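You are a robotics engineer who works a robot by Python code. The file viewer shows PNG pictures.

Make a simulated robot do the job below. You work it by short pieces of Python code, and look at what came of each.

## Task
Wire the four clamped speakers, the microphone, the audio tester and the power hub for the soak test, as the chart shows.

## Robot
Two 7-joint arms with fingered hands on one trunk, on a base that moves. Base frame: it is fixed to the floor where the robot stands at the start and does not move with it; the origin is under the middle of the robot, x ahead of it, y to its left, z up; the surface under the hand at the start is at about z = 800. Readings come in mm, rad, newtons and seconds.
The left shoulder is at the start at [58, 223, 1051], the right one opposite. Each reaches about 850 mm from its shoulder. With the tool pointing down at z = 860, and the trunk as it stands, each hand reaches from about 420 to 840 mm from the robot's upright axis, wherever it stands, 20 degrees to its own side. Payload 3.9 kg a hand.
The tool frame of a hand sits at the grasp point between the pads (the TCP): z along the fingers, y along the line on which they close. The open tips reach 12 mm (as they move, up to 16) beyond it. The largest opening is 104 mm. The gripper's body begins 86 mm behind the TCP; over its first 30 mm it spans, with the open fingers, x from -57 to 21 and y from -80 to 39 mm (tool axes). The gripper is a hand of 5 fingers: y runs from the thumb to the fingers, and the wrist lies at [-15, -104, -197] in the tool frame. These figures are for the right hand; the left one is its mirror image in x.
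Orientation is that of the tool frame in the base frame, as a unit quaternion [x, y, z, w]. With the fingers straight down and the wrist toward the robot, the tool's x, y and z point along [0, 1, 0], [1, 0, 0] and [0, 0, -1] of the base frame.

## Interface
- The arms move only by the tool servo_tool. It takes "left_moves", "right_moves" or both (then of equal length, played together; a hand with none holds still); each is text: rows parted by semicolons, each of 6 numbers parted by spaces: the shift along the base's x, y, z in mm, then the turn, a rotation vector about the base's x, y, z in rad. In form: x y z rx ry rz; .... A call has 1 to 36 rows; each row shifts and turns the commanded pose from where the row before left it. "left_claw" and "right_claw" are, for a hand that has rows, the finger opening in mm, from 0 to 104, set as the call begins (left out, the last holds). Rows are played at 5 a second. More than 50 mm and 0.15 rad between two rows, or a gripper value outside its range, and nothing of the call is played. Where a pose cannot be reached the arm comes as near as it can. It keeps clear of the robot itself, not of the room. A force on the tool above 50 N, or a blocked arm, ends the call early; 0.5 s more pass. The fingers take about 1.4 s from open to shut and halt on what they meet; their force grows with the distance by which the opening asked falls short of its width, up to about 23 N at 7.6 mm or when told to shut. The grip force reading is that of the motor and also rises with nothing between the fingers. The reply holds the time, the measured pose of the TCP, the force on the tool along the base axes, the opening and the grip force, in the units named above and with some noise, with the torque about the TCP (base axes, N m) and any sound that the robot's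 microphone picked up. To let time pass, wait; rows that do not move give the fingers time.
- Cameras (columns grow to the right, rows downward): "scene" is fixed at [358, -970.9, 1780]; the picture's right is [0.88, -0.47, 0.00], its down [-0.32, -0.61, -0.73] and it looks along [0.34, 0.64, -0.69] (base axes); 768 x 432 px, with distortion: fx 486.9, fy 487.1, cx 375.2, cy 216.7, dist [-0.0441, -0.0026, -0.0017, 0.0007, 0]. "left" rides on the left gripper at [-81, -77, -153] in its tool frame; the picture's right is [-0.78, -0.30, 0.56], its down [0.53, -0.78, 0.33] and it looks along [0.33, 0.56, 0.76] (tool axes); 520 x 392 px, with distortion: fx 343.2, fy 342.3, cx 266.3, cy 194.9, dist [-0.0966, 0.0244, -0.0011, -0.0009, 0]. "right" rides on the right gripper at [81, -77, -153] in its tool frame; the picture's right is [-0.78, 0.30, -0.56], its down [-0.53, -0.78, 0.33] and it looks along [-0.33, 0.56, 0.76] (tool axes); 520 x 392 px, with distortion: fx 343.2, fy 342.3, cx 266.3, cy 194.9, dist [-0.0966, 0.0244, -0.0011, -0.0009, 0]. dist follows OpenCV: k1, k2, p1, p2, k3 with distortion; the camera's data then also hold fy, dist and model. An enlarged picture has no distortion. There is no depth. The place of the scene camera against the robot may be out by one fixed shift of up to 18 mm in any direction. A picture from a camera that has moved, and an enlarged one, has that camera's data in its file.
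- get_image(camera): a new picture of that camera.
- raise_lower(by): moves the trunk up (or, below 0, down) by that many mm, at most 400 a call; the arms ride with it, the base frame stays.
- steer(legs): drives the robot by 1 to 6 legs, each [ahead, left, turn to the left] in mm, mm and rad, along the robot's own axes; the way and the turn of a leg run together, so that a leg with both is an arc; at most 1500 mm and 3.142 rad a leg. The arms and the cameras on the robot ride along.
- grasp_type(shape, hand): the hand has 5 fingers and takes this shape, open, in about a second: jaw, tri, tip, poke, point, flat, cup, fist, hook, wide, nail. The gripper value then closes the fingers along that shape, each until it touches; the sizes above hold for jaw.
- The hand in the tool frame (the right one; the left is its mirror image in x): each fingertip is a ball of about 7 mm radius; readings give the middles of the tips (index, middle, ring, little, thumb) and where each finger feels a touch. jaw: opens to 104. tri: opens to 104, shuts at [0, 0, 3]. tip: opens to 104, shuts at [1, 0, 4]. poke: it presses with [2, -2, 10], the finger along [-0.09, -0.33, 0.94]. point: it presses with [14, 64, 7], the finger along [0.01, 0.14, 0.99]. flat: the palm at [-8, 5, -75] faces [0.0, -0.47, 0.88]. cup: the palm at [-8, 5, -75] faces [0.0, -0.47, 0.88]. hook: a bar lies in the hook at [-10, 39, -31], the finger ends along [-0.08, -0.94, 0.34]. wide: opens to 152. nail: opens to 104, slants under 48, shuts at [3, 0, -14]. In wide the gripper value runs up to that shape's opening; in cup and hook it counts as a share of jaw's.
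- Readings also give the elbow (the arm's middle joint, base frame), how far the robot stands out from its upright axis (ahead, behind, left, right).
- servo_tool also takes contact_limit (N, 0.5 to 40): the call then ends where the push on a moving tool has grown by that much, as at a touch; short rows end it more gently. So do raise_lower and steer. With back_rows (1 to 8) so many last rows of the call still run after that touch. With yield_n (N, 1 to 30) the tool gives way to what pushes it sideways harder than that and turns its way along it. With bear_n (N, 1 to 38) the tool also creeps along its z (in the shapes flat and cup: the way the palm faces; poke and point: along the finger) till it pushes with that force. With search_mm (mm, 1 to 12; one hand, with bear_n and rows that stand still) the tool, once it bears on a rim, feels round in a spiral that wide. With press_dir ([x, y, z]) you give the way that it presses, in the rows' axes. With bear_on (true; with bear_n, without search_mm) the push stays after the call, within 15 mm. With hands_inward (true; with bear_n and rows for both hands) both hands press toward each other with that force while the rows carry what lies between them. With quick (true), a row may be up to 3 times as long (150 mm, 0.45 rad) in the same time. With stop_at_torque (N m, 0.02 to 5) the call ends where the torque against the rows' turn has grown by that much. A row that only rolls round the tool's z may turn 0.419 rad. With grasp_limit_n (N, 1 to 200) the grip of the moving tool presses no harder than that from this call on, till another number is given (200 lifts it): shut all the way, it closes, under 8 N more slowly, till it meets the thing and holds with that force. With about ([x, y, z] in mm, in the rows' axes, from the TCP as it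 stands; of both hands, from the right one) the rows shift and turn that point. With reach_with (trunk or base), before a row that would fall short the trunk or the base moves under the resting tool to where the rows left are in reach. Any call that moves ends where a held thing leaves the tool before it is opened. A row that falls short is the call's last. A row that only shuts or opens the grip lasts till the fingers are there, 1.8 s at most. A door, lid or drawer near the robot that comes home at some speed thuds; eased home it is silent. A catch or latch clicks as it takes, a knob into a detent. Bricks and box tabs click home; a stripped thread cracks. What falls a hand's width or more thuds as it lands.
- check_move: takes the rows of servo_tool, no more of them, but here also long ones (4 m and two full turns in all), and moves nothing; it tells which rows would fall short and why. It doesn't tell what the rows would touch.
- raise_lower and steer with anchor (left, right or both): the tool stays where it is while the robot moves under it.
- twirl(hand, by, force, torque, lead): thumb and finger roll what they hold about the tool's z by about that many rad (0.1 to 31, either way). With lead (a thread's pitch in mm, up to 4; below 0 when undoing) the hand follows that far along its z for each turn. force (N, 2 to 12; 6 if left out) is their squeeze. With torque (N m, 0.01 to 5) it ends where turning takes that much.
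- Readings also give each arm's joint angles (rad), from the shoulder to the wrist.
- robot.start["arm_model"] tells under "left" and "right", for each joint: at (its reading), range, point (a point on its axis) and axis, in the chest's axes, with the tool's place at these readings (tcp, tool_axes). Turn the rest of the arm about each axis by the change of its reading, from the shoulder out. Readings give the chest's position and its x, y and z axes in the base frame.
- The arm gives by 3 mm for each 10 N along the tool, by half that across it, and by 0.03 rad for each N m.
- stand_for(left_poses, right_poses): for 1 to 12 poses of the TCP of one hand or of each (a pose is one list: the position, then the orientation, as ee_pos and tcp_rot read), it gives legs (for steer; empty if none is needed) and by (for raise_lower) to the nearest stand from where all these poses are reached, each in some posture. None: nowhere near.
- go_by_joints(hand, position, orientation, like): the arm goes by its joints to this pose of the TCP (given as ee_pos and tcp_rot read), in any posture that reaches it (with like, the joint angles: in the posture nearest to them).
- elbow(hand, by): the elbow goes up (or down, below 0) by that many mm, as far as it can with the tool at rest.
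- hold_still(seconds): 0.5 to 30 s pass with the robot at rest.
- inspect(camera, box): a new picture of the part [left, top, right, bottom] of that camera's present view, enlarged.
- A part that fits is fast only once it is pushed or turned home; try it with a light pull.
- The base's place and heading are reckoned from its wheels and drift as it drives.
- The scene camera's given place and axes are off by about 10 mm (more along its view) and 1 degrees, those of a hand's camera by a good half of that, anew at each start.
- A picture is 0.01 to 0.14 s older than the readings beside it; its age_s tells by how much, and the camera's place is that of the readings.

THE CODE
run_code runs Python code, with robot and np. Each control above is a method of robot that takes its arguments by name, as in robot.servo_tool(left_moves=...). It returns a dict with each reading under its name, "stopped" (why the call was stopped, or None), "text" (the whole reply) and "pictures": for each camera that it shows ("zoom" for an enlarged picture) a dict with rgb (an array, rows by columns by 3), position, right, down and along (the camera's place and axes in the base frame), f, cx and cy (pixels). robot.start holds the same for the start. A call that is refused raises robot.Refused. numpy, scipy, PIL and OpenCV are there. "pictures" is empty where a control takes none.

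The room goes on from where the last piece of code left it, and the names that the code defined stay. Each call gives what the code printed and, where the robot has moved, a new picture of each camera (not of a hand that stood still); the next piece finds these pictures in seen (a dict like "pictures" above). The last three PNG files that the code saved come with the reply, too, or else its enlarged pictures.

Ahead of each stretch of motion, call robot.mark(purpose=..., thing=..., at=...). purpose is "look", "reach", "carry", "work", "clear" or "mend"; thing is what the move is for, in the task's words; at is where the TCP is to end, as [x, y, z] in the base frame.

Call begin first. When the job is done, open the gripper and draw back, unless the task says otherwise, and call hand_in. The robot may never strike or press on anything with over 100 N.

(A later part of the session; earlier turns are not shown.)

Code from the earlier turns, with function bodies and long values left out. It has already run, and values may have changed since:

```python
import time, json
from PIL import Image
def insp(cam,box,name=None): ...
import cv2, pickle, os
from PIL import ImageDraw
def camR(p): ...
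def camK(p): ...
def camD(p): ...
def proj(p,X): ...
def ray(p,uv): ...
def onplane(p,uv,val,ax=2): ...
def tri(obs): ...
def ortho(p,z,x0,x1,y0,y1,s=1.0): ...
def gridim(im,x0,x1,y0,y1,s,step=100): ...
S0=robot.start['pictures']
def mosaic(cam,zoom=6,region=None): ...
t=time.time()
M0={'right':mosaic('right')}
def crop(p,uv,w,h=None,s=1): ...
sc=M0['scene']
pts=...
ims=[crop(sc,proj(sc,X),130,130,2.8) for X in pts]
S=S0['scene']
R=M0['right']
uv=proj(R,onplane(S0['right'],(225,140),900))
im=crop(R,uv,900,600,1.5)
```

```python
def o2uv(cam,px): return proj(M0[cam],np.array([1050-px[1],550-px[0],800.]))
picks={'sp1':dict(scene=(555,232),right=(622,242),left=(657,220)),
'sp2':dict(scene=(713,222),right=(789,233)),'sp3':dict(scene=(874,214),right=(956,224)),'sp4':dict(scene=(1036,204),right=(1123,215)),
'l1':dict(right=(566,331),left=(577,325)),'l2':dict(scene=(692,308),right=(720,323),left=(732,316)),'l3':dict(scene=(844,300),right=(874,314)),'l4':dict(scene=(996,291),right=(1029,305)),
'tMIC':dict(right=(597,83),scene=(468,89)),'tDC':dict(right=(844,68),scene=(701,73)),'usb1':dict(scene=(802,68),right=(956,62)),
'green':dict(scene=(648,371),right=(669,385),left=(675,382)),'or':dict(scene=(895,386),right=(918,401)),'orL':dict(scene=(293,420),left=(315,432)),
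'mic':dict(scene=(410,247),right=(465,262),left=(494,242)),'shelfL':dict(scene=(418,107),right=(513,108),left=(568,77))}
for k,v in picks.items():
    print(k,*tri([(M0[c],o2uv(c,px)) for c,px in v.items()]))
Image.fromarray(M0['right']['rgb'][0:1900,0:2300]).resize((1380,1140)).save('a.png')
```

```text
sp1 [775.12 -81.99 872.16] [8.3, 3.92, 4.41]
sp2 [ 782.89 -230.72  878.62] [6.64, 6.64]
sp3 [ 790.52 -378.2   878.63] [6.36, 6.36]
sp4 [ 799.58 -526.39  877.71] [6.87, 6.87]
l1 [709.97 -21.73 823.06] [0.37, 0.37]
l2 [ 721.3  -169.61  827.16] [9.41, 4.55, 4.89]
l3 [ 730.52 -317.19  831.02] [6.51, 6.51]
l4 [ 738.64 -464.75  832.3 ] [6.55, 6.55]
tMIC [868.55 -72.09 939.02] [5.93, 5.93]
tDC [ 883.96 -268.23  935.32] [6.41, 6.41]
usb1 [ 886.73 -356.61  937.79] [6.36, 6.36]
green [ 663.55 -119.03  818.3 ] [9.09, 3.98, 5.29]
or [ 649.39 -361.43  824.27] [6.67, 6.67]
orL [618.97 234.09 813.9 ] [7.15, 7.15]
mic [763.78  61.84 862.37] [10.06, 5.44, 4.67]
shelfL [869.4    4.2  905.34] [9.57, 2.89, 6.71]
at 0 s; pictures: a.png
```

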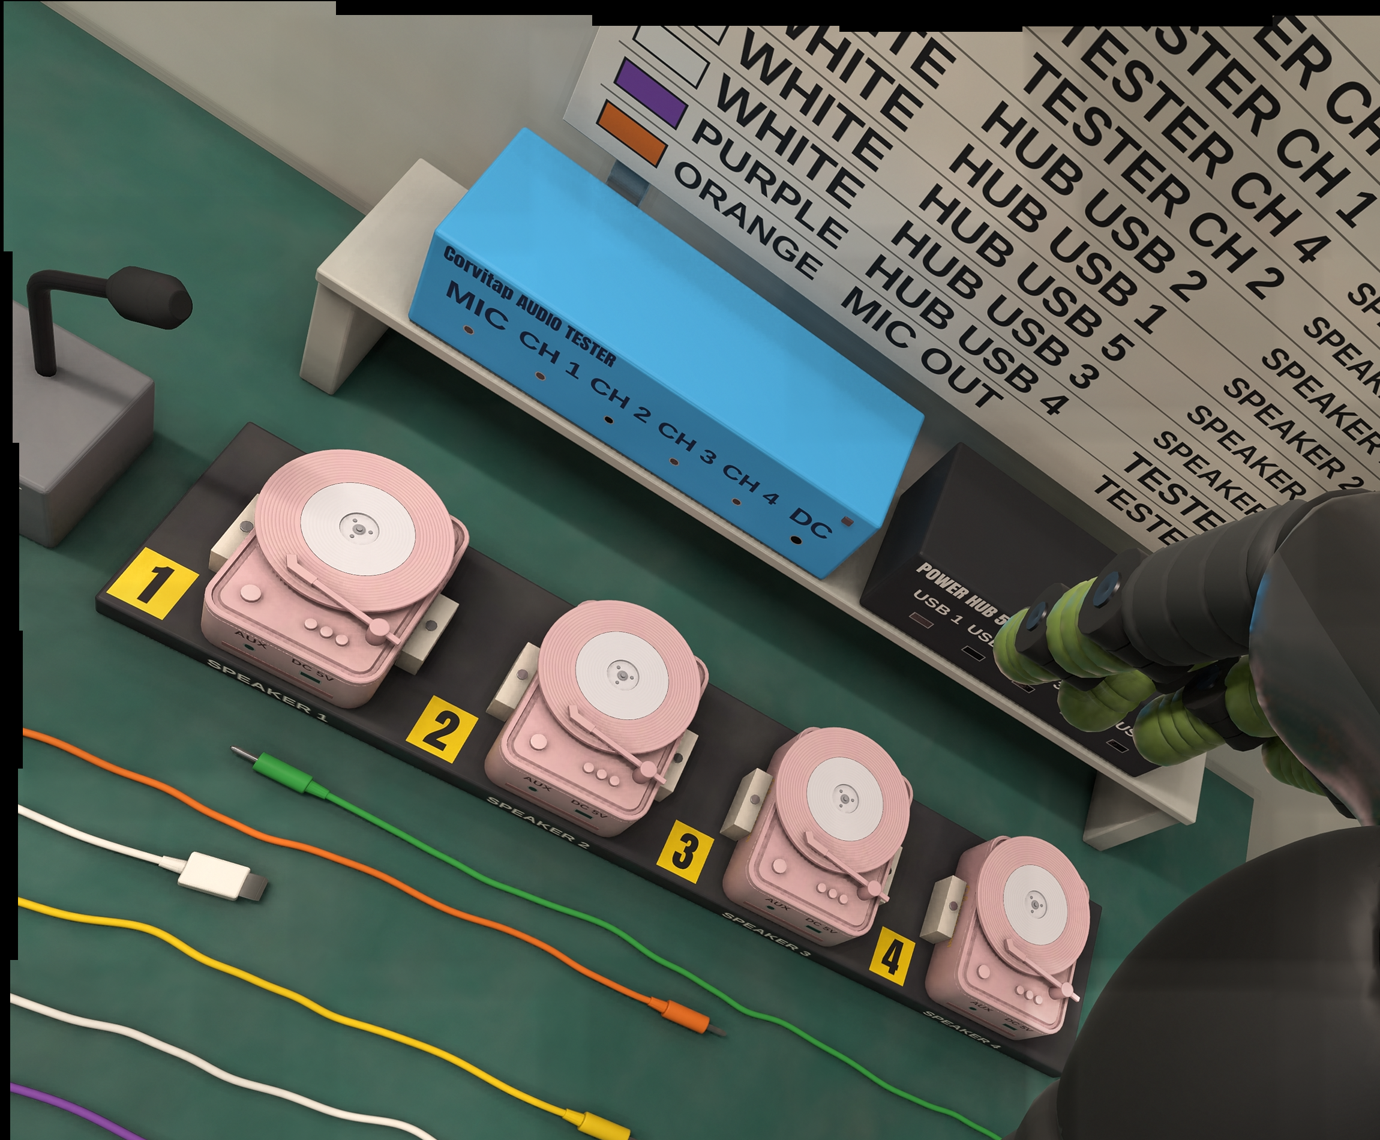

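```python
lib=r'''
import numpy as np, cv2, pickle, time
from scipy.spatial.transform import Rotation as Rot
from scipy.optimize import least_squares
from PIL import Image, ImageDraw
np.set_printoptions(precision=2,suppress=True,linewidth=160)
A=lambda *a: np.array(a[0] if len(a)==1 else a,float)
unit=lambda v: A(v)/np.linalg.norm(v)
RV=lambda v: Rot.from_rotvec(A(v)).as_matrix()
def rv(R): return Rot.from_matrix(R).as_rotvec()
def Rz(a): return RV([0,0,a])
def onR(R):
    u,s,v=np.linalg.svd(R); return u@v
def camR(p): return np.array([p['right'],p['down'],p['along']],float)
def camK(p): return np.array([[p['f'],0,p['cx']],[0,p.get('fy',p['f']),p['cy']],[0,0,1.]])
def camD(p): return np.array(p['dist'],float) if p.get('dist') is not None else np.zeros(5)
def proj(p,X):
    X=np.asarray(X,float); s=X.shape[:-1]
    c=(X.reshape(-1,3)-p['position'])@camR(p).T
    x=c[:,0]/c[:,2]; y=c[:,1]/c[:,2]
    k1,k2,p1,p2,k3=camD(p); r2=x*x+y*y
    g=1+k1*r2+k2*r2*r2+k3*r2**3
    xd=x*g+2*p1*x*y+p2*(r2+2*x*x); yd=y*g+p1*(r2+2*y*y)+2*p2*x*y
    u=np.stack([p['f']*xd+p['cx'],p.get('fy',p['f'])*yd+p['cy']],1)
    u[(c[:,2]<=1)|(r2>2.0)]=-9999
    return u.reshape(s+(2,))
def norm_uv(p,uv):
    return cv2.undistortPointsIter(np.array([[uv]],float),camK(p),camD(p),None,None,(cv2.TERM_CRITERIA_COUNT|cv2.TERM_CRITERIA_EPS,30,1e-6)).ravel()
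def ray(p,uv):
    n=norm_uv(p,uv); d=np.array([n[0],n[1],1.])@camR(p)
    return np.array(p['position'],float),d/np.linalg.norm(d)
def onplane(p,uv,val,ax=2):
    o,d=ray(p,uv); return o+d*(val-o[ax])/d[ax]
def hit(p,uv,X,n):
    o,d=ray(p,uv); return o+d*((A(X)-o)@n)/(d@n)
def tri(obs):
    M_=np.zeros((3,3));b=np.zeros(3);rs=[]
    for p,uv in obs:
        o,d=ray(p,uv);M=np.eye(3)-np.outer(d,d);M_+=M;b+=M@o;rs.append((o,M))
    X=np.linalg.solve(M_,b)
    return X,[round(float(np.linalg.norm(M@(X-o))),2) for o,M in rs]
def rect(p,X,eu,ev,hu,hv,s):
    """picture p rectified on the plane through X; eu = picture's right, ev = its down; half sizes in mm; s px/mm"""
    nu,nv=int(round(hu*s)),int(round(hv*s))
    U,V=np.meshgrid(np.arange(-nu,nu+1)/s,np.arange(-nv,nv+1)/s)
    u=proj(p,A(X)+U[...,None]*A(eu)+V[...,None]*A(ev)).astype(np.float32)
    h,w=p['rgb'].shape[:2]
    ok=(u[...,0]>=0)&(u[...,0]<w-1)&(u[...,1]>=0)&(u[...,1]<h-1)
    return cv2.remap(p['rgb'],u[...,0],u[...,1],cv2.INTER_CUBIC),ok
def ortho(p,z,x0,x1,y0,y1,s=1.0):
    xs=np.arange(x1,x0,-1/s); ys=np.arange(y1,y0,-1/s)
    X,Y=np.meshgrid(xs,ys,indexing='ij')
    u=proj(p,np.stack([X,Y,np.full_like(X,z)],-1)).astype(np.float32)
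    return cv2.remap(p['rgb'],u[...,0],u[...,1],cv2.INTER_CUBIC)
def gridim(im,x0,x1,y0,y1,s,step=100):
    I=Image.fromarray(im);d=ImageDraw.Draw(I)
    for x in range(int(np.ceil(x0/step)*step),int(x1),step):
        d.line([(0,(x1-x)*s),(12,(x1-x)*s)],fill=(255,255,0)); d.text((14,(x1-x)*s-5),str(x),fill=(255,255,0))
    for y in range(int(np.ceil(y0/step)*step),int(y1),step):
        d.line([((y1-y)*s,0),((y1-y)*s,12)],fill=(255,255,0)); d.text(((y1-y)*s+2,12),str(y),fill=(255,255,0))
    return I
def top(p,z,x0,x1,y0,y1,s,step=50): return gridim(ortho(p,z,x0,x1,y0,y1,s),x0,x1,y0,y1,s,step)
def crop(p,uv,w,h=None,s=1):
    h=h or w
    M=np.array([[s,0,(w/2-uv[0])*s],[0,s,(h/2-uv[1])*s]])
    return cv2.warpAffine(p['rgb'],M,(int(w*s),int(h*s)),flags=cv2.INTER_CUBIC)
def gam(im,g=0.7): return np.clip((im/255.)**g*255,0,255).astype(np.uint8)
def save(im,n): (im if isinstance(im,Image.Image) else Image.fromarray(im)).save(n)
def moved(p,mount,stand=(0,0,0),extra=None):
    """picture with its camera pose corrected: mount (dt, drot in camera axes), stand (dx,dy,dyaw), extra (as mount)"""
    R=onR(camR(p)).T; o=A(p['position'])
    for m in (mount,extra):
        if m is not None: o=o+R@A(m[:3]); R=R@RV(m[3:])
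    Q=Rz(stand[2]); o=Q@o+A(stand[0],stand[1],0); R=Q@R
    q=dict(p); q.update(position=o,right=R[:,0],down=R[:,1],along=R[:,2]); return q
def gray(im): return im.astype(np.float32)@np.array([.3,.5,.2],np.float32)
def match(p,L,search=4,blur=None):
    """find landmark L (X, eu, ev, hu, hv, tex at 4 px/mm) in the corrected picture p: uv, score"""
    v=A(p['position'])-L['X']; dist=np.linalg.norm(v); c=np.cross(L['ev'],L['eu'])@v/dist
    if c<0.13: return None,0
    im,ok=rect(p,L['X'],L['eu'],L['ev'],L['hu']+search,L['hv']+search,4)
    k=int(search*4)
    if ok[k:-k,k:-k].mean()<0.98: return None,0
    g=gray(im); t=L['tex']
    res=dist/p['f']*4
    # blur the texture as this view does (more along the foreshortened way)
    w=A(v@L['eu'],v@L['ev']); w/=np.linalg.norm(w)+1e-9
    s1=0.55*res; s2=0.55*res/c
    C=s1**2*np.eye(2)+(s2**2-s1**2)*np.outer(w,w)+0.3*np.eye(2)
    n=int(min(3*s2+2,25)); U,V=np.meshgrid(np.arange(-n,n+1),np.arange(-n,n+1)); P=np.stack([U,V],-1)
    K=np.exp(-0.5*np.einsum('ijk,kl,ijl->ij',P,np.linalg.inv(C),P)); K/=K.sum()
    t=cv2.filter2D(t,-1,K.astype(np.float32),borderType=cv2.BORDER_REPLICATE)
    g=cv2.GaussianBlur(g,(0,0),0.8)
    r=cv2.matchTemplate(g,t,cv2.TM_CCOEFF_NORMED)
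    _,mx,_,(x,y)=cv2.minMaxLoc(r)
    if x in (0,r.shape[1]-1) or y in (0,r.shape[0]-1): return None,0
    z=r[y-1:y+2,x-1:x+2].astype(float)
    gx=(z[1,2]-z[1,0])/2; gy=(z[2,1]-z[0,1])/2
    H=A([[z[1,2]+z[1,0]-2*z[1,1],(z[2,2]+z[0,0]-z[0,2]-z[2,0])/4],[0,z[2,1]+z[0,1]-2*z[1,1]]]); H[1,0]=H[0,1]
    d=np.clip(-np.linalg.solve(H-1e-9*np.eye(2),[gx,gy]),-1,1)
    X=L['X']+L['eu']*(x+d[0]-k)/4+L['ev']*(y+d[1]-k)/4
    return proj(p,X),float(mx)
'''
open('lib.py','w').write(lib); exec(lib)
# rough BA
names=list(picks)
obs=[(k,c,o2uv(c,px)) for k,v in picks.items() for c,px in v.items()]
X0=np.array([tri([(M0[c],o2uv(c,px)) for c,px in picks[k].items()])[0] for k in names])
cams=['scene','right','left']; sig={'scene':[10,10,14,.012,.012,.012],'right':[4,4,5,.007,.007,.007],'left':[4,4,5,.007,.007,.007]}
def f(x):
    P={c:moved(M0[c],x[6*i:6*i+6]) for i,c in enumerate(cams)}; X=dict(zip(names,x[18:].reshape(-1,3)))
    r=[(proj(P[c],X[k])-uv)/3 for k,c,uv in obs]
    r+=[x[6*i:6*i+6]/sig[c] for i,c in enumerate(cams)]
    r+=[A([X[k][2]-X['sp1'][2] for k in ('sp2','sp3','sp4')])/.5,A([X[k][2]-X['l1'][2] for k in ('l2','l3','l4')])/.5,A([X[k][2]-X['green'][2] for k in ('or','orL')])/.5,A([X['green'][2]-805])/5]
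    return np.concatenate(r)
s=least_squares(f,np.r_[np.zeros(18),X0.ravel()],x_scale='jac')
print(s.cost); np.set_printoptions(precision=4); print(s.x[:18].reshape(3,6)); np.set_printoptions(precision=2)
for k,X in zip(names,s.x[18:].reshape(-1,3)): print(k,X)
MT={c:s.x[6*i:6*i+6] for i,c in enumerate(cams)}; RX=dict(zip(names,s.x[18:].reshape(-1,3)))
```

```text
6.962175317279304
[[  2.608    8.3265 -10.6523  -0.0035  -0.0063   0.0062]
 [ -1.4236  -1.069    2.4678  -0.001    0.0004   0.0004]
 [  0.1107   1.0399  -0.26    -0.      -0.0034   0.0008]]
sp1 [774.74 -81.93 865.11]
sp2 [ 782.67 -231.31  865.17]
sp3 [ 790.41 -380.92  865.15]
sp4 [ 799.21 -531.35  865.05]
l1 [712.87 -20.55 818.14]
l2 [ 720.82 -170.25  818.19]
l3 [ 729.05 -319.1   818.08]
l4 [ 737.62 -468.85  818.15]
tMIC [867.76 -72.01 929.66]
tDC [ 884.2  -269.66  924.17]
usb1 [ 887.33 -359.06  926.18]
green [ 663.03 -119.23  808.58]
or [ 647.44 -363.88  808.66]
orL [614.06 235.53 808.52]
mic [762.54  62.73 855.58]
shelfL [869.33   4.54 898.73]
at 0 s; pictures: none, as the robot has not moved
```

```python
TH=0.055
def bench(th):
    return A(np.cos(th),np.sin(th),0),A(-np.sin(th),np.cos(th),0)
N,Lf=bench(TH); Z=A(0,0,1)
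def B(d,l,z): return d*N+l*Lf+z*Z
def toB(X): return A(X@N,X@Lf,X[2])
for k in RX: print(k,toB(RX[k]))
C0={c:moved(M0[c],MT[c]) for c in cams}
def faceim(p,d,l0,l1,z0,z1,s,step=20):
    im,ok=rect(p,B(d,(l0+l1)/2,(z0+z1)/2),-Lf,-Z,(l1-l0)/2,(z1-z0)/2,s)
    I=Image.fromarray(gam(im)); dr=ImageDraw.Draw(I)
    for l in range(int(np.ceil(l0/step)*step),int(l1),step):
        dr.line([((l1-l)*s,0),((l1-l)*s,6)],fill=(255,255,0)); dr.text(((l1-l)*s+2,4),str(l),fill=(255,255,0))
    for z in range(int(np.ceil(z0/10)*10),int(z1),10):
        dr.line([(0,(z1-z)*s),(6,(z1-z)*s)],fill=(255,255,0)); dr.text((8,(z1-z)*s-5),str(z),fill=(255,255,0))
    return np.array(I)
save(np.vstack([faceim(C0[c],866,-620,-80,890,980,2.7) for c in ('right','scene')]),'a.png')
save(np.vstack([faceim(C0[c],712,-620,60,795,870,2.2) for c in ('right','scene','left')]),'b.png')
```

```text
sp1 [ 769.06 -124.4   865.11]
sp2 [ 768.78 -273.98  865.17]
sp3 [ 768.28 -423.79  865.15]
sp4 [ 768.79 -574.49  865.05]
l1 [710.66 -59.71 818.14]
l2 [ 710.37 -209.62  818.19]
l3 [ 710.4  -358.69  818.08]
l4 [ 710.73 -508.69  818.15]
tMIC [ 862.49 -119.61  929.66]
tDC [ 868.04 -317.86  924.17]
usb1 [ 866.25 -407.3   926.18]
green [ 655.47 -155.5   808.58]
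or [ 626.46 -398.92  808.66]
orL [626.08 201.42 808.52]
mic [764.84  20.72 855.58]
shelfL [868.26 -43.26 898.73]
at 0 s; pictures: a.png, b.png
```

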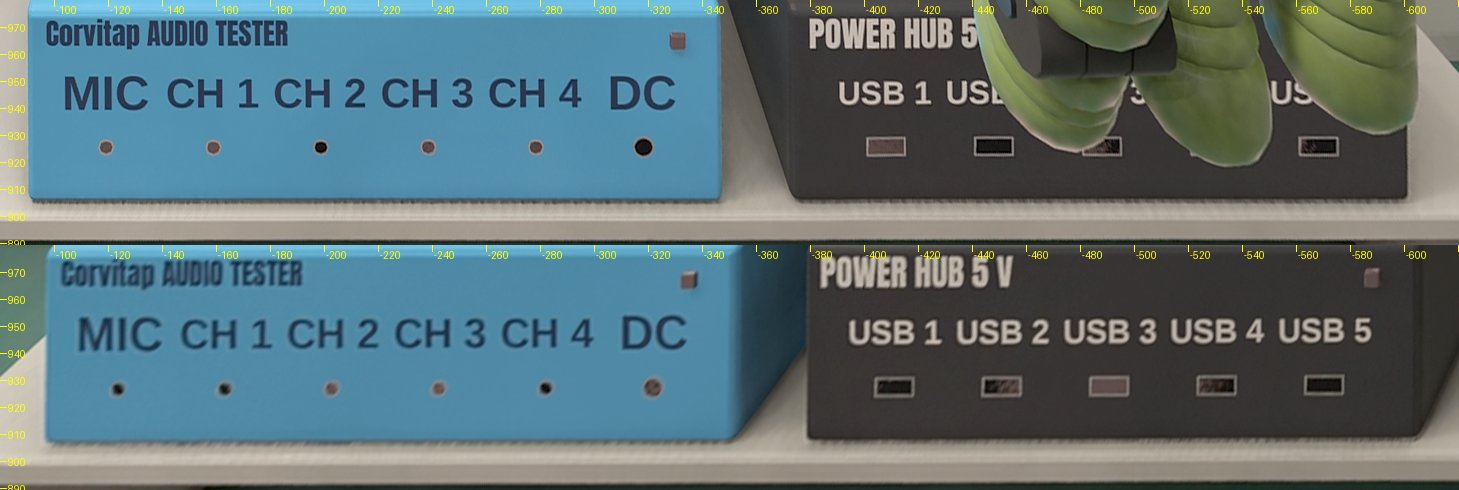

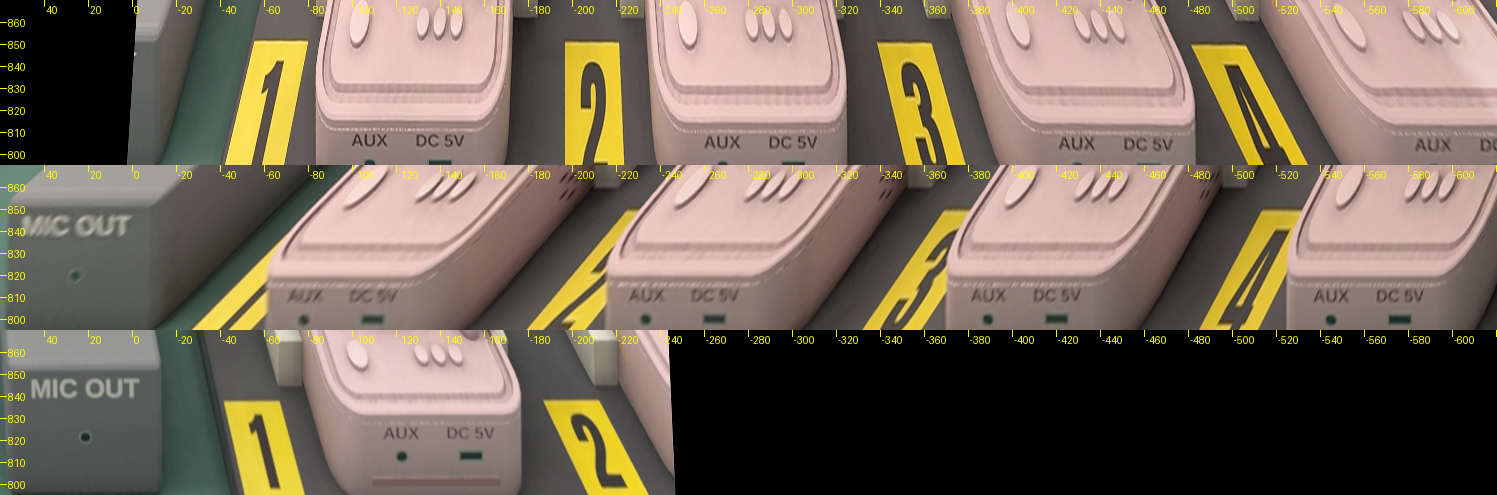

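```python
def fp(c,d,l,z): return (C0[c],proj(C0[c],B(d,l,z)))
print(toB(tri([fp('right',712,-107.5,795.5),fp('scene',712,-78,800),fp('left',712,-122.5,812.7)])[0]))
print(toB(tri([fp('scene',712,26,820.5),fp('left',712,21.5,821.5)])[0]))
save(np.vstack([faceim(C0[c],698.5,-620,60,795,870,2.2) for c in ('right','scene','left')]),'a.png')
save(np.hstack([faceim(C0[c],965,-620,-80,960,1280,1.4,40) for c in ('right','scene')]),'b.png')
```

```text
[ 695.95 -113.48  837.71]
[710.25  21.83 824.33]
at 0 s; pictures: a.png, b.png
```

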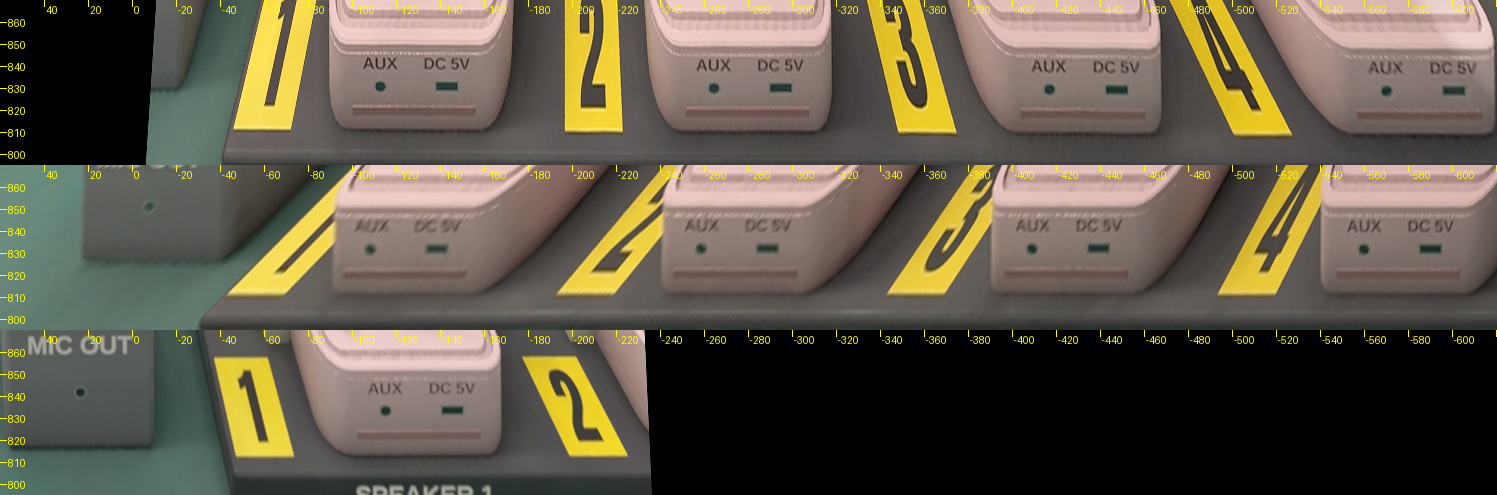

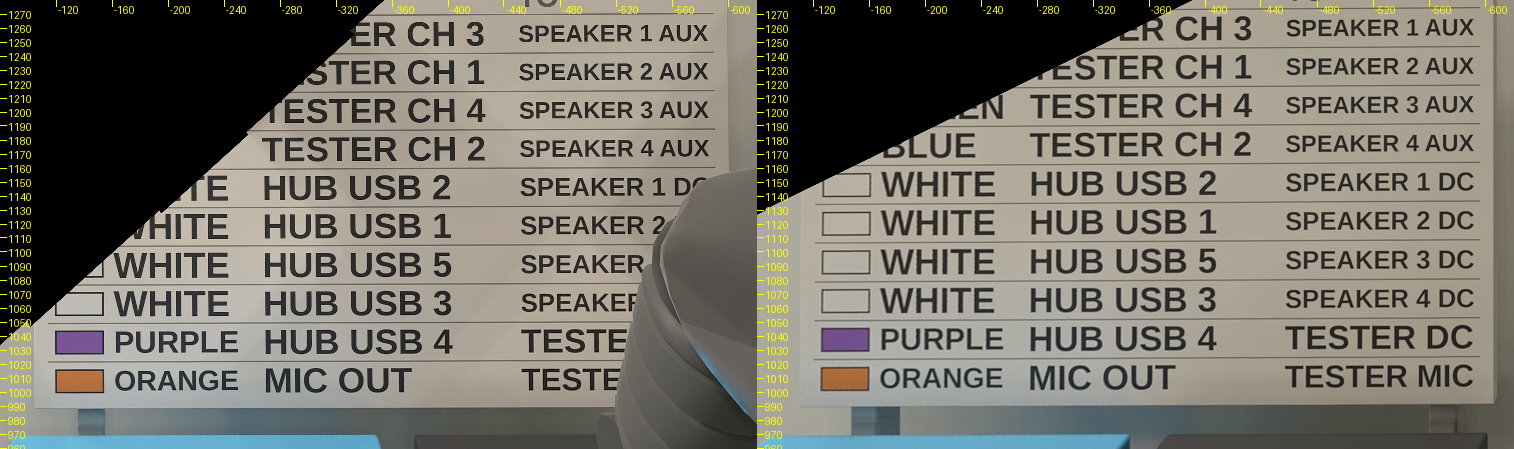

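```python
lib2=r'''
Z=A(0,0,1)
def bench(th): return A(np.cos(th),np.sin(th),0),A(-np.sin(th),np.cos(th),0)
def B(d,l,z): return d*N+l*Lf+z*Z
def toB(X): return A(X@N,X@Lf,X[2])
SIG={'scene':A(10,10,14,.012,.012,.012),'right':A(4,4,5,.007,.007,.007),'left':A(4,4,5,.007,.007,.007)}
def fix(p,cam=None,stand=None):
    cam=cam or p['cam']
    if cam=='scene': return moved(p,MT['scene'])
    k=p.get('stand',len(ST)-1) if stand is None else stand
    return moved(p,MT[cam],ST[k],EX.get(p.get('shot')))
def retex(k):
    L=LM[k]; p=fix(L['ref'])
    L['eu'],L['ev']=(-Lf,-Z) if L['kind']=='v' else (-Lf,-N)
    X=hit(p,L['uv'],L['X'],np.cross(L['ev'],L['eu']))
    L['tex']=gray(rect(p,X,L['eu'],L['ev'],L['hu'],L['hv'],4)[0])
def addlm(k,ref,X,kind,hu,hv,grp=None):
    LM[k]=dict(ref=ref,X=A(X),uv=proj(fix(ref),X),kind=kind,hu=hu,hv=hv,grp=grp); retex(k)
    OBS[(ref['shot'],k)]=dict(cam=ref['cam'],n=norm_uv(ref,LM[k]['uv']),s=0.3/ref['f']*2)
    SHOT.setdefault(ref['shot'],{a:ref[a] for a in ('position','right','down','along','cam','stand','shot')})
def observe(p,search=4,thr=0.8,keys=None,verbose=False):
    q=fix(p); got=[]
    SHOT.setdefault(p['shot'],{a:p[a] for a in ('position','right','down','along','cam','stand','shot')})
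    for k,L in LM.items():
        if keys and k not in keys: continue
        if L['ref']['shot']==p['shot'] and L['ref'] is p: continue
        u=proj(q,L['X']); h,w=p['rgb'].shape[:2]
        if not(0<u[0]<w and 0<u[1]<h): continue
        uv,sc=match(q,L,search)
        if uv is not None and sc>thr:
            dist=np.linalg.norm(q['position']-L['X'])
            s=np.hypot(0.25/p['f'],0.08/dist)
            o=OBS.get((p['shot'],k))
            if o is None or s<=o['s']*1.01: OBS[(p['shot'],k)]=dict(cam=p['cam'],n=norm_uv(p,uv),s=s)
            got.append(k)
    if verbose: print(p['shot'],len(got),got)
    return got
def ba(verbose=True,exsig=A(.3,.3,.3,.0012,.0012,.0012)):
    global N,Lf,TH
    import scipy.sparse as sp, scipy.sparse.linalg as spl
    cams=['scene','right','left']; keys=list(LM); shots=sorted({s for s,k in OBS if SHOT[s]['cam']!='scene'},key=str)
    grps=sorted({L['grp'] for L in LM.values() if L['grp']})
    idx={}; x=[]
    def add(n,v): idx[n]=np.arange(len(x),len(x)+len(v)); x.extend(v)
    for c in cams: add(c,MT[c])
    for i in range(len(ST)): add(('st',i),ST[i])
    for s in shots: add(('ex',s),EX.get(s,np.zeros(6)))
    for k in keys: add(('X',k),LM[k]['X'])
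    add('th',[TH])
    for g in grps:
        ks=[k for k in keys if LM[k]['grp']==g]
        add(('g',g),[np.mean([LM[k]['X'][2] if LM[k]['kind']=='h' else LM[k]['X']@N for k in ks])])
    x=A(x); by={}
    for (s,k),o in OBS.items():
        if k in LM: by.setdefault(s,[]).append((k,o))
    def pose(s,x):
        S=SHOT[s]; c=S['cam']
        return moved(S,x[idx[c]]) if c=='scene' else moved(S,x[idx[c]],x[idx[('st',S['stand'])]],x[idx[('ex',s)]])
    for it in range(6):
        rows=[];cols=[];vals=[];res=[];stat={}
        def put(r,c,J):
            n=len(res); res.extend(r); J=np.atleast_2d(J)
            rows.extend(np.repeat(np.arange(n,n+len(r)),len(c))); cols.extend(np.tile(c,len(r))); vals.extend(J.ravel())
        for s,ol in by.items():
            S=SHOT[s]; c=S['cam']
            pi=idx[c] if c=='scene' else np.r_[idx[c],idx[('st',S['stand'])],idx[('ex',s)]]
            Xs=A([x[idx[('X',k)]] for k,o in ol]); n0=A([o['n'] for k,o in ol]); sg=A([o['s'] for k,o in ol])
            def pr(q,Xs):
                cc=(Xs-q['position'])@camR(q).T; return cc[:,:2]/cc[:,2:]
            q=pose(s,x); u=pr(q,Xs); J=[]
            for j in pi:
                y=x.copy(); y[j]+=1e-5; J.append((pr(pose(s,y),Xs)-u)/1e-5)
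            for j in range(3): J.append((pr(q,Xs+1e-3*np.eye(3)[j])-u)/1e-3)
            J=np.stack(J,-1); e=(u-n0)/sg[:,None]; m=np.linalg.norm(e,axis=1)
            w=1/np.sqrt(1+(m/(3 if it>1 else 20))**2)
            stat[s]=(len(ol),round(float(np.median(m)),2),[ol[i][0] for i in np.where(m>5)[0]])
            for i,(k,o) in enumerate(ol): put(e[i]*w[i],np.r_[pi,idx[('X',k)]],J[i]/sg[i]*w[i])
        def prior(i,sg,mu=0): put((x[i]-mu)/sg,i,np.diag(1/sg))
        for c in cams: prior(idx[c],SIG[c])
        prior(idx[('st',0)],A(1e-3,1e-3,1e-6))
        for i in range(1,len(ST)): prior(idx[('st',i)],A(20,20,.03),ST[i-1])
        for s in shots: prior(idx[('ex',s)],exsig)
        th=x[idx['th']][0]; n_,l_=bench(th)
        for k in keys:
            L=LM[k]; X=x[idx[('X',k)]]; prior(idx[('X',k)],A(30,30,30),L['X'])
            if L['grp']:
                g=idx[('g',L['grp'])]
                if L['kind']=='h': put([(X[2]-x[g][0])/.1],np.r_[idx[('X',k)][2],g],A(1,-1)/.1)
                else: put([(X@n_-x[g][0])/.1],np.r_[idx[('X',k)],idx['th'],g],np.r_[n_,X@l_,-1]/.1)
        J=sp.csr_matrix((vals,(rows,cols)),shape=(len(res),len(x))); H=(J.T@J).tocsc()
        x=x-spl.spsolve(H+1e-9*sp.eye(len(x)),J.T@A(res))
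    for c in cams: MT[c]=x[idx[c]]
    for i in range(len(ST)): ST[i]=x[idx[('st',i)]]
    for s in shots: EX[s]=x[idx[('ex',s)]]
    for k in keys: LM[k]['X']=x[idx[('X',k)]]
    TH=x[idx['th']][0]; N,Lf=bench(TH)
    for g in grps: GP[g]=x[idx[('g',g)]][0]
    if verbose:
        Cv=np.linalg.inv(H.toarray()+1e-9*np.eye(len(x))); sd=np.sqrt(np.diag(Cv))
        for c in cams: print(c,np.round(MT[c][:3],2),np.round(MT[c][3:]*1e3,1),'sd',np.round(sd[idx[c]][:3],2),np.round(sd[idx[c]][3:]*1e3,1))
        print('th',round(TH,4),{g:round(v,1) for g,v in GP.items()})
    return stat
'''
open('lib2.py','w').write(lib2); exec(lib2)
LM={};OBS={};SHOT={};EX={};ST=[np.zeros(3)];GP={}
for c in cams: M0[c].update(cam=c,stand=0,shot=c+'0')
R_,S_,L_=M0['right'],M0['scene'],M0['left']
for k,l in zip(['tMIC','tCH1','tCH2','tCH3','tCH4','tDC'],[-119,-159,-198.5,-238.5,-278,-318]): addlm(k,R_,B(866,l,945.5),'v',18,9,'tester')
addlm('tCorv',R_,B(866,-113,967),'v',18,7,'tester'); addlm('tTEST',R_,B(866,-172,967),'v',17,7,'tester')
for i,l in enumerate([-411,-451,-490.5,-530.5,-570]): addlm('hU%d'%(i+1),S_,B(866,l,948),'v',19,8,'hub')
addlm('hPOW',S_,B(866,-400,969),'v',17,7,'hub'); addlm('hHUB',S_,B(866,-438,969),'v',19,7,'hub')
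for i,l in enumerate([-112.5,-264,-416.3,-569.5]):
    addlm('s%dA'%(i+1),R_,B(698.5,l,837-.5*i),'v',11,10,'s%d'%(i+1)); addlm('s%dD'%(i+1),R_,B(698.5,l-30.3,837-.5*i),'v',13,10,'s%d'%(i+1))
    addlm('sp%d'%(i+1),R_,hit(C0['right'],o2uv('right',picks['sp%d'%(i+1)]['right']),RX['sp1'],Z),'h',14,14,'spin')
    addlm('l%d'%(i+1),R_,hit(C0['right'],o2uv('right',picks['l%d'%(i+1)]['right']),RX['l1'],Z),'h',14,16,'lab')
addlm('micT',L_,B(712,21.5,843.5),'v',26,8,'mic')
for k,l,z in [('cPUR',-150,1036),('cORA',-150,1009),('cMIC',-290,1009),('cOUT',-350,1009),('cU4',-385,1036),('cU1',-385,1119),('cCH2',-410,1174),('cCH3',-410,1257),('cS1',-540,1257),('cS4',-540,1174),('cTES',-475,1022)]:
    addlm(k,R_,B(965,l,z),'v',24,14,'chart')
for it,(se,th) in enumerate([(10,.75),(4,.8),(3,.8)]):
    for c in cams: observe(M0[c],se,th,verbose=(it==2))
    st=ba(it==2)
    for k in LM: retex(k)
print(st)
for k in LM: print(k,toB(LM[k]['X']),end='; ')
```

```text
scene0 31 ['tMIC', 'tCH1', 'tCH2', 'tCH3', 'tCH4', 'tDC', 'tCorv', 'tTEST', 's1A', 's1D', 'sp1', 's2A', 's2D', 's3A', 's3D', 'l3', 's4A', 's4D', 'l4', 'micT', 'cPUR', 'cORA', 'cMIC', 'cOUT', 'cU4', 'cU1', 'cCH2', 'cCH3', 'cS1', 'cS4', 'cTES']
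right0 2 ['hU1', 'hPOW']
left0 5 ['s1A', 's1D', 'sp1', 'l1', 'l2']
scene [-3.73 16.53 -5.2 ] [ 8.8 -3.  -1.2] sd [4.35 3.27 6.44] [1.3 3.  2.9]
right [-0.5  -0.93 -0.56] [ 6.9 -1.3  2.7] sd [2.69 2.55 2.87] [2.7 2.4 3.4]
left [-0.72 -1.3   0.87] [ 1.9 -8.1  1.2] sd [3.03 3.21 3.36] [4.5 3.7 3.6]
th 0.054 {'chart': np.float64(967.4), 'hub': np.float64(868.3), 'lab': np.float64(823.4), 'mic': np.float64(710.7), 's1': np.float64(697.3), 's2': np.float64(697.3), 's3': np.float64(697.3), 's4': np.float64(697.4), 'spin': np.float64(869.9), 'tester': np.float64(868.4)}
{'right0': (37, 0.14, []), 'scene0': (39, 0.09, []), 'left0': (6, 0.14, [])}
tMIC [ 868.43 -114.01  950.13]; tCH1 [ 868.42 -154.1   950.18]; tCH2 [ 868.42 -193.66  950.22]; tCH3 [ 868.43 -233.72  950.21]; tCH4 [ 868.42 -273.19  950.27]; tDC [ 868.41 -313.12  950.37]; tCorv [ 868.43 -108.06  971.53]; tTEST [ 868.43 -167.23  971.54]; hU1 [ 868.29 -402.14  950.89]; hU2 [ 868.29 -442.25  950.88]; hU3 [ 868.29 -481.81  950.82]; hU4 [ 868.29 -521.85  950.76]; hU5 [ 868.29 -561.36  950.7 ]; hPOW [ 868.28 -390.98  971.42]; hHUB [ 868.29 -429.1   971.48]; s1A [ 697.32 -109.09  850.29]; s1D [ 697.32 -138.99  850.53]; sp1 [ 771.3  -119.67  869.92]; l1 [712.67 -54.98 823.4 ]; s2A [ 697.33 -258.24  850.97]; s2D [ 697.34 -288.01  851.  ]; sp2 [ 771.34 -269.3   869.96]; l2 [ 712.48 -204.28  823.41]; s3A [ 697.33 -407.39  851.26]; s3D [ 697.32 -436.87  851.68]; sp3 [ 771.26 -418.82  869.94]; l3 [ 713.16 -353.22  823.4 ]; s4A [ 697.36 -556.69  851.47]; s4D [ 697.37 -586.16  851.59]; sp4 [ 771.24 -567.93  869.94]; l4 [ 713.93 -502.8   823.41]; micT [710.68  24.83 854.52]; cPUR [ 967.37 -145.06 1041.16]; cORA [ 967.37 -144.95 1014.27]; cMIC [ 967.36 -285.13 1014.12]; cOUT [ 967.36 -345.08 1014.11]; cU4 [ 967.36 -380.23 1040.95]; cU1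 [ 967.37 -380.86 1123.56]; cCH2 [ 967.36 -406.25 1178.4 ]; cCH3 [ 967.37 -406.89 1261.39]; cS1 [ 967.37 -536.92 1260.98]; cS4 [ 967.38 -536.18 1178.15]; cTES [ 967.37 -469.99 1026.84];
at 0 s; pictures: none, as the robot has not moved
```

```python
lib3=r'''
AM=robot.start['arm_model']
def Rtool(psi,a,hand='right'):
    p=A(np.cos(psi),np.sin(psi),0); x=p*np.cos(a)+Z*np.sin(a); z=p*np.sin(a)-Z*np.cos(a)
    if hand=='left': x=-x
    return np.stack([x,np.cross(z,x),z],1)
def quat(R): return Rot.from_matrix(R).as_quat()
def Rq(q): return Rot.from_quat(q).as_matrix()
def rod(a,t):
    K=np.array([[0,-a[2],a[1]],[a[2],0,-a[0]],[-a[1],a[0],0]]); return np.eye(3)+np.sin(t)*K+(1-np.cos(t))*K@K
_AM={h:(A(AM[h]['at']),A(AM[h]['point']),A([unit(a) for a in AM[h]['axis']]),A(AM[h]['tcp']),onR(A(AM[h]['tool_axes']).T),A(AM[h]['range'])) for h in AM}
def fk(hand,q,chest):
    q0,P,AX,tcp,TA,rg=_AM[hand]; t,R=chest[0].copy(),chest[1].copy(); ps=[];ax=[]
    for i in range(7):
        ps.append(R@P[i]+t); ax.append(R@AX[i]); Q=rod(AX[i],q[i]-q0[i]); t=t+R@(P[i]-Q@P[i]); R=R@Q
    return R@tcp+t,R@TA,A(ps),A(ax)
def chest_of(r): return A(r['chest position']),onR(A(r['chest axes']).T)
def ik(hand,X,R,q,chest,it=60,mid=0.05):
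    rg=_AM[hand][5]; q=A(q).copy(); m=rg.mean(1); hw=(rg[:,1]-rg[:,0])/2
    for i in range(it):
        p,Rc,ps,ax=fk(hand,q,chest); e=np.r_[(X-p)/300,rv(R@Rc.T)]
        J=np.vstack([np.cross(ax,p-ps).T/300,ax.T]); Ji=J.T@np.linalg.inv(J@J.T+1e-3*np.eye(6))
        u=(q-m)/hw; dq=Ji@e+(np.eye(7)-Ji@J)@(-mid*4*u**5)*(i<it-8)
        dq*=min(1,.4/np.abs(dq).max()); q=np.clip(q+dq,rg[:,0],rg[:,1])
    p,Rc,ps,ax=fk(hand,q,chest)
    return q,np.linalg.norm(X-p)+300*np.linalg.norm(rv(R@Rc.T)),np.minimum(q-rg[:,0],rg[:,1]-q).min(),ps
def track(hand,poses,q,chest,n=8):
    """follow the poses continuously; gives per pose (q, err, margin, joint points)"""
    p,R,_,_=fk(hand,q,chest); out=[]
    for X,Rt in poses:
        w=rv(Rt@R.T)
        for s in np.linspace(0,1,n+1)[1:]: o=ik(hand,p+(X-p)*s,RV(w*s)@R,q,chest,it=14 if s<1 else 30); q=o[0]
        out.append(o); p,R=A(X),Rt
    return out
'''
open('lib3.py','w').write(lib3); exec(lib3)
r0=robot.start; CH=chest_of(r0); qR=A(r0['right_joint angles']); qL=A(r0['left_joint angles'])
print(fk('right',qR,CH)[:3])
a=np.radians(22)
def rmap(psis,z,xs,ys,hand='right',q0=None):
    print('psi',psis,'z',z); print('      ',' '.join('%5d'%y for y in ys))
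    for x in xs:
        row=[]
        for y in ys:
            o=track(hand,[(A(x,y,z+(100 if i<len(psis)-1 else 0)),Rtool(np.radians(ps),a,hand)) for i,ps in enumerate(psis)],qR if hand=='right' else qL,CH,n=5)[-1]
            row.append('%5.2f'%o[2] if o[1]<3 else '    -')
        print('%5d '%x,' '.join(row))
ys=[300,150,0,-150,-300,-450,-600,-750]
rmap([92,92],815,[700,600,500,400,300],ys)
rmap([45,3],840,[800,700,600,500],ys)
rmap([45,3],930,[850,750,650],ys)
rmap([20,-40,-88],815,[700,600,500,400,300],ys)
```

```text
(array([ 547.66, -252.72, 1296.86]), array([[ 0.,  1., -0.],
       [ 1., -0., -0.],
       [-0., -0., -1.]]), array([[  57.82, -153.9 , 1050.77],
       [  57.82, -223.4 , 1050.77],
       [ 122.42, -268.17, 1109.72],
       [ 275.8 , -355.6 , 1257.45],
       [ 335.05, -339.64, 1334.94],
       [ 443.34, -267.44, 1494.18],
       [ 476.38, -267.5 , 1450.26]]))
psi [92, 92] z 815
         300   150     0  -150  -300  -450  -600  -750
  700      -  0.22  0.68  0.59  0.09     -     -     -
  600      -  0.44  0.68  0.81  0.39     -     -     -
  500   0.03  0.50  0.50  0.40  0.55     -     -     -
  400   0.01  0.44  0.16  0.05  0.23     -     -     -
  300      -  0.25     -     -     -     -     -     -
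psi [45, 3] z 840
         300   150     0  -150  -300  -450  -600  -750
  800      -     -     -     -     -     -     -     -
  700      -     -     -  0.43  0.52  0.68  0.54     -
  600      -     -  0.26  0.35  0.37  0.50  0.59  0.46
  500      -     -  0.29  0.32  0.25  0.36  0.53  0.70
psi [45, 3] z 930
         300   150     0  -150  -300  -450  -600  -750
  850      -     -     -     -     -     -     -     -
  750      -     -     -  0.30  0.52  0.55     -     -
  650      -     -  0.18  0.32  0.37  0.48  0.71     -
psi [20, -40, -88] z 815
         300   150     0  -150  -300  -450  -600  -750
  700      -     -     -     -     -     -     -     -
  600      -     -     -     -     -     -     -     -
  500      -     -     -  0.06  0.07  0.04  0.07     -
  400      -     -  0.18  0.23  0.15  0.04  0.02  0.22
  300      -     -  0.37  0.37  0.19     -  0.39  0.51
at 0 s; pictures: none, as the robot has not moved
```

```python
p=insp('scene',[0,150,400,432],'a.png')
p=insp('scene',[0,0,400,225],'b.png')
def pose(X,psi,a=22,hand='right'): return list(map(float,X))+list(map(float,quat(Rtool(np.radians(psi),np.radians(a),hand))))
for X,ps in [((850,-190,931),3),((880,-510,931),3),((690,-70,840),3),((690,60,835),3),((650,-365,815),-88),((690,-730,815),-88),((450,-740,815),-88),((420,-20,815),-88)]:
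    r=robot.stand_for(right_poses=[pose(X,ps)]); print(X,ps,r['text'])
```

```text
(850, -190, 931) 3 legs: [[75.0, 0.0, 0.0], [0.0, 0.0, 0.524]]
by: -100.0
(880, -510, 931) 3 legs: [[75.0, -225.0, 0.0], [0.0, 0.0, 1.047]]
by: 0.0
(690, -70, 840) 3 legs: [[75.0, 75.0, 0.0]]
by: 0.0
(690, 60, 835) 3 legs: [[75.0, 75.0, 0.0], [0.0, 0.0, 0.262]]
by: 0.0
(650, -365, 815) -88 legs: [[75.0, 0.0, 0.0], [0.0, 0.0, 0.524]]
by: -100.0
(690, -730, 815) -88 legs: [[75.0, -450.0, 0.0], [0.0, 0.0, 0.524]]
by: -100.0
(450, -740, 815) -88 legs: [[75.0, -150.0, 0.0]]
by: 0.0
(420, -20, 815) -88 legs: [[75.0, 0.0, 0.0]]
by: 0.0
at 0 s; pictures: scene, a.png, b.png
```

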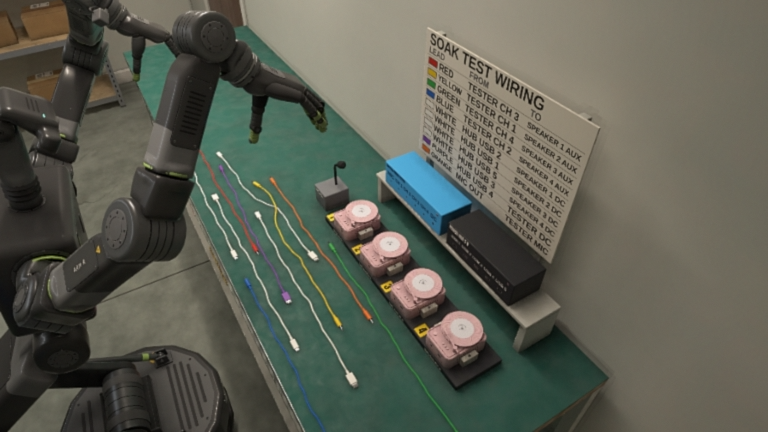

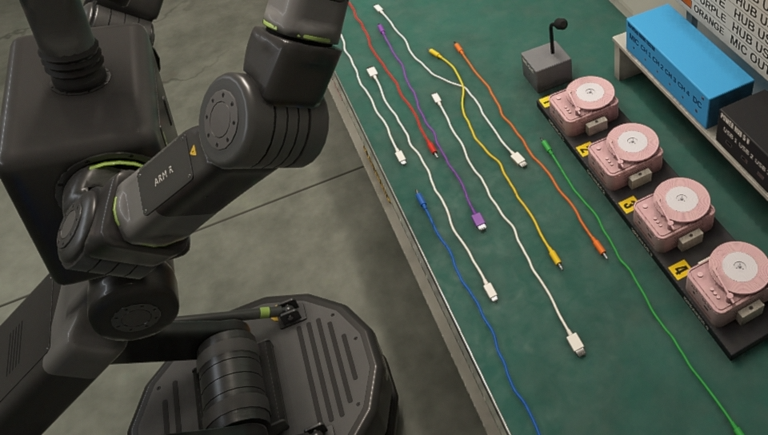

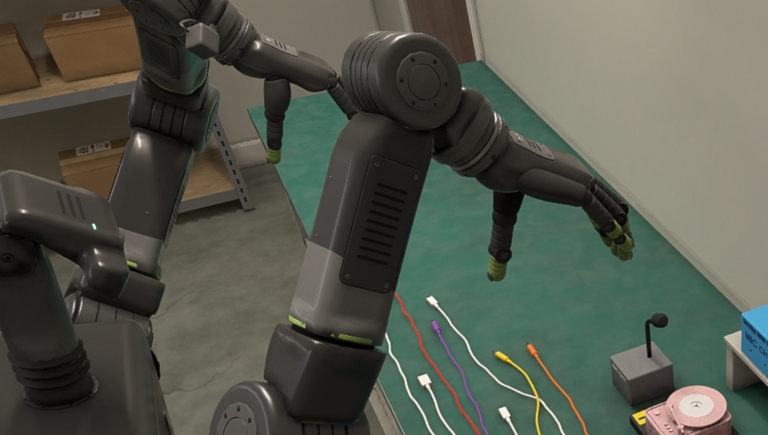

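```python
for X,ps in [((950,-350,1000),40),((1000,-350,1100),60),((1050,-350,1100),60),((1150,-350,1100),60),((1300,-350,1100),60)]:
    r=robot.stand_for(right_poses=[pose(X,ps)]); print(X,ps,r['text'].replace('\n',' '))
r=robot.stand_for(right_poses=[pose((850,-70,931),3),pose((865,-270,931),3),pose((690,-70,840),3),pose((700,-370,840),3)]); print(r['text'])
r=robot.stand_for(right_poses=[pose((880,-360,931),3),pose((880,-520,931),3),pose((700,-220,840),3),pose((715,-550,840),3)]); print(r['text'])
S=moved(S0['scene'],MT['scene'])
for z in (0,200,300,400): print(z,[onplane(S,uv,z).round() for uv in [(190,350),(215,372),(228,410)]])
print([onplane(S,uv,808).round() for uv in [(608,378),(540,432),(245,27),(128,55),(304,431),(190,205)]])
p=insp('left',[330,280,520,392],'a.png')
p=insp('scene',[500,330,680,432],'b.png')
```

```text
(950, -350, 1000) 40 legs: [[75.0, -225.0, 0.0], [0.0, 0.0, 1.047]] by: 0.0
(1000, -350, 1100) 60 legs: [[75.0, -225.0, 0.0], [0.0, 0.0, 1.047]] by: 200.0
(1050, -350, 1100) 60 legs: None by: None
(1150, -350, 1100) 60 legs: None by: None
(1300, -350, 1100) 60 legs: None by: None
legs: [[75.0, 0.0, 0.0], [0.0, 0.0, 1.047]]
by: 0.0
legs: [[75.0, -225.0, 0.0], [0.0, 0.0, 1.047]]
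by: 0.0
0 [array([168., 348.,   0.]), array([236., 199.,   0.]), array([239.,  19.,   0.])]
200 [array([188., 198., 200.]), array([249.,  66., 200.]), array([252., -94., 200.])]
300 [array([198., 122., 300.]), array([255.,  -1., 300.]), array([ 258., -151.,  300.])]
400 [array([209.,  47., 400.]), array([261., -67., 400.]), array([ 264., -207.,  400.])]
[array([1037., -751.,  808.]), array([ 827., -771.,  808.]), array([ 899., 1514.,  808.]), array([ 320., 1460.,  808.]), array([ 412., -550.,  808.]), array([358., 246., 808.])]
at 0 s; pictures: scene, a.png, b.png
```

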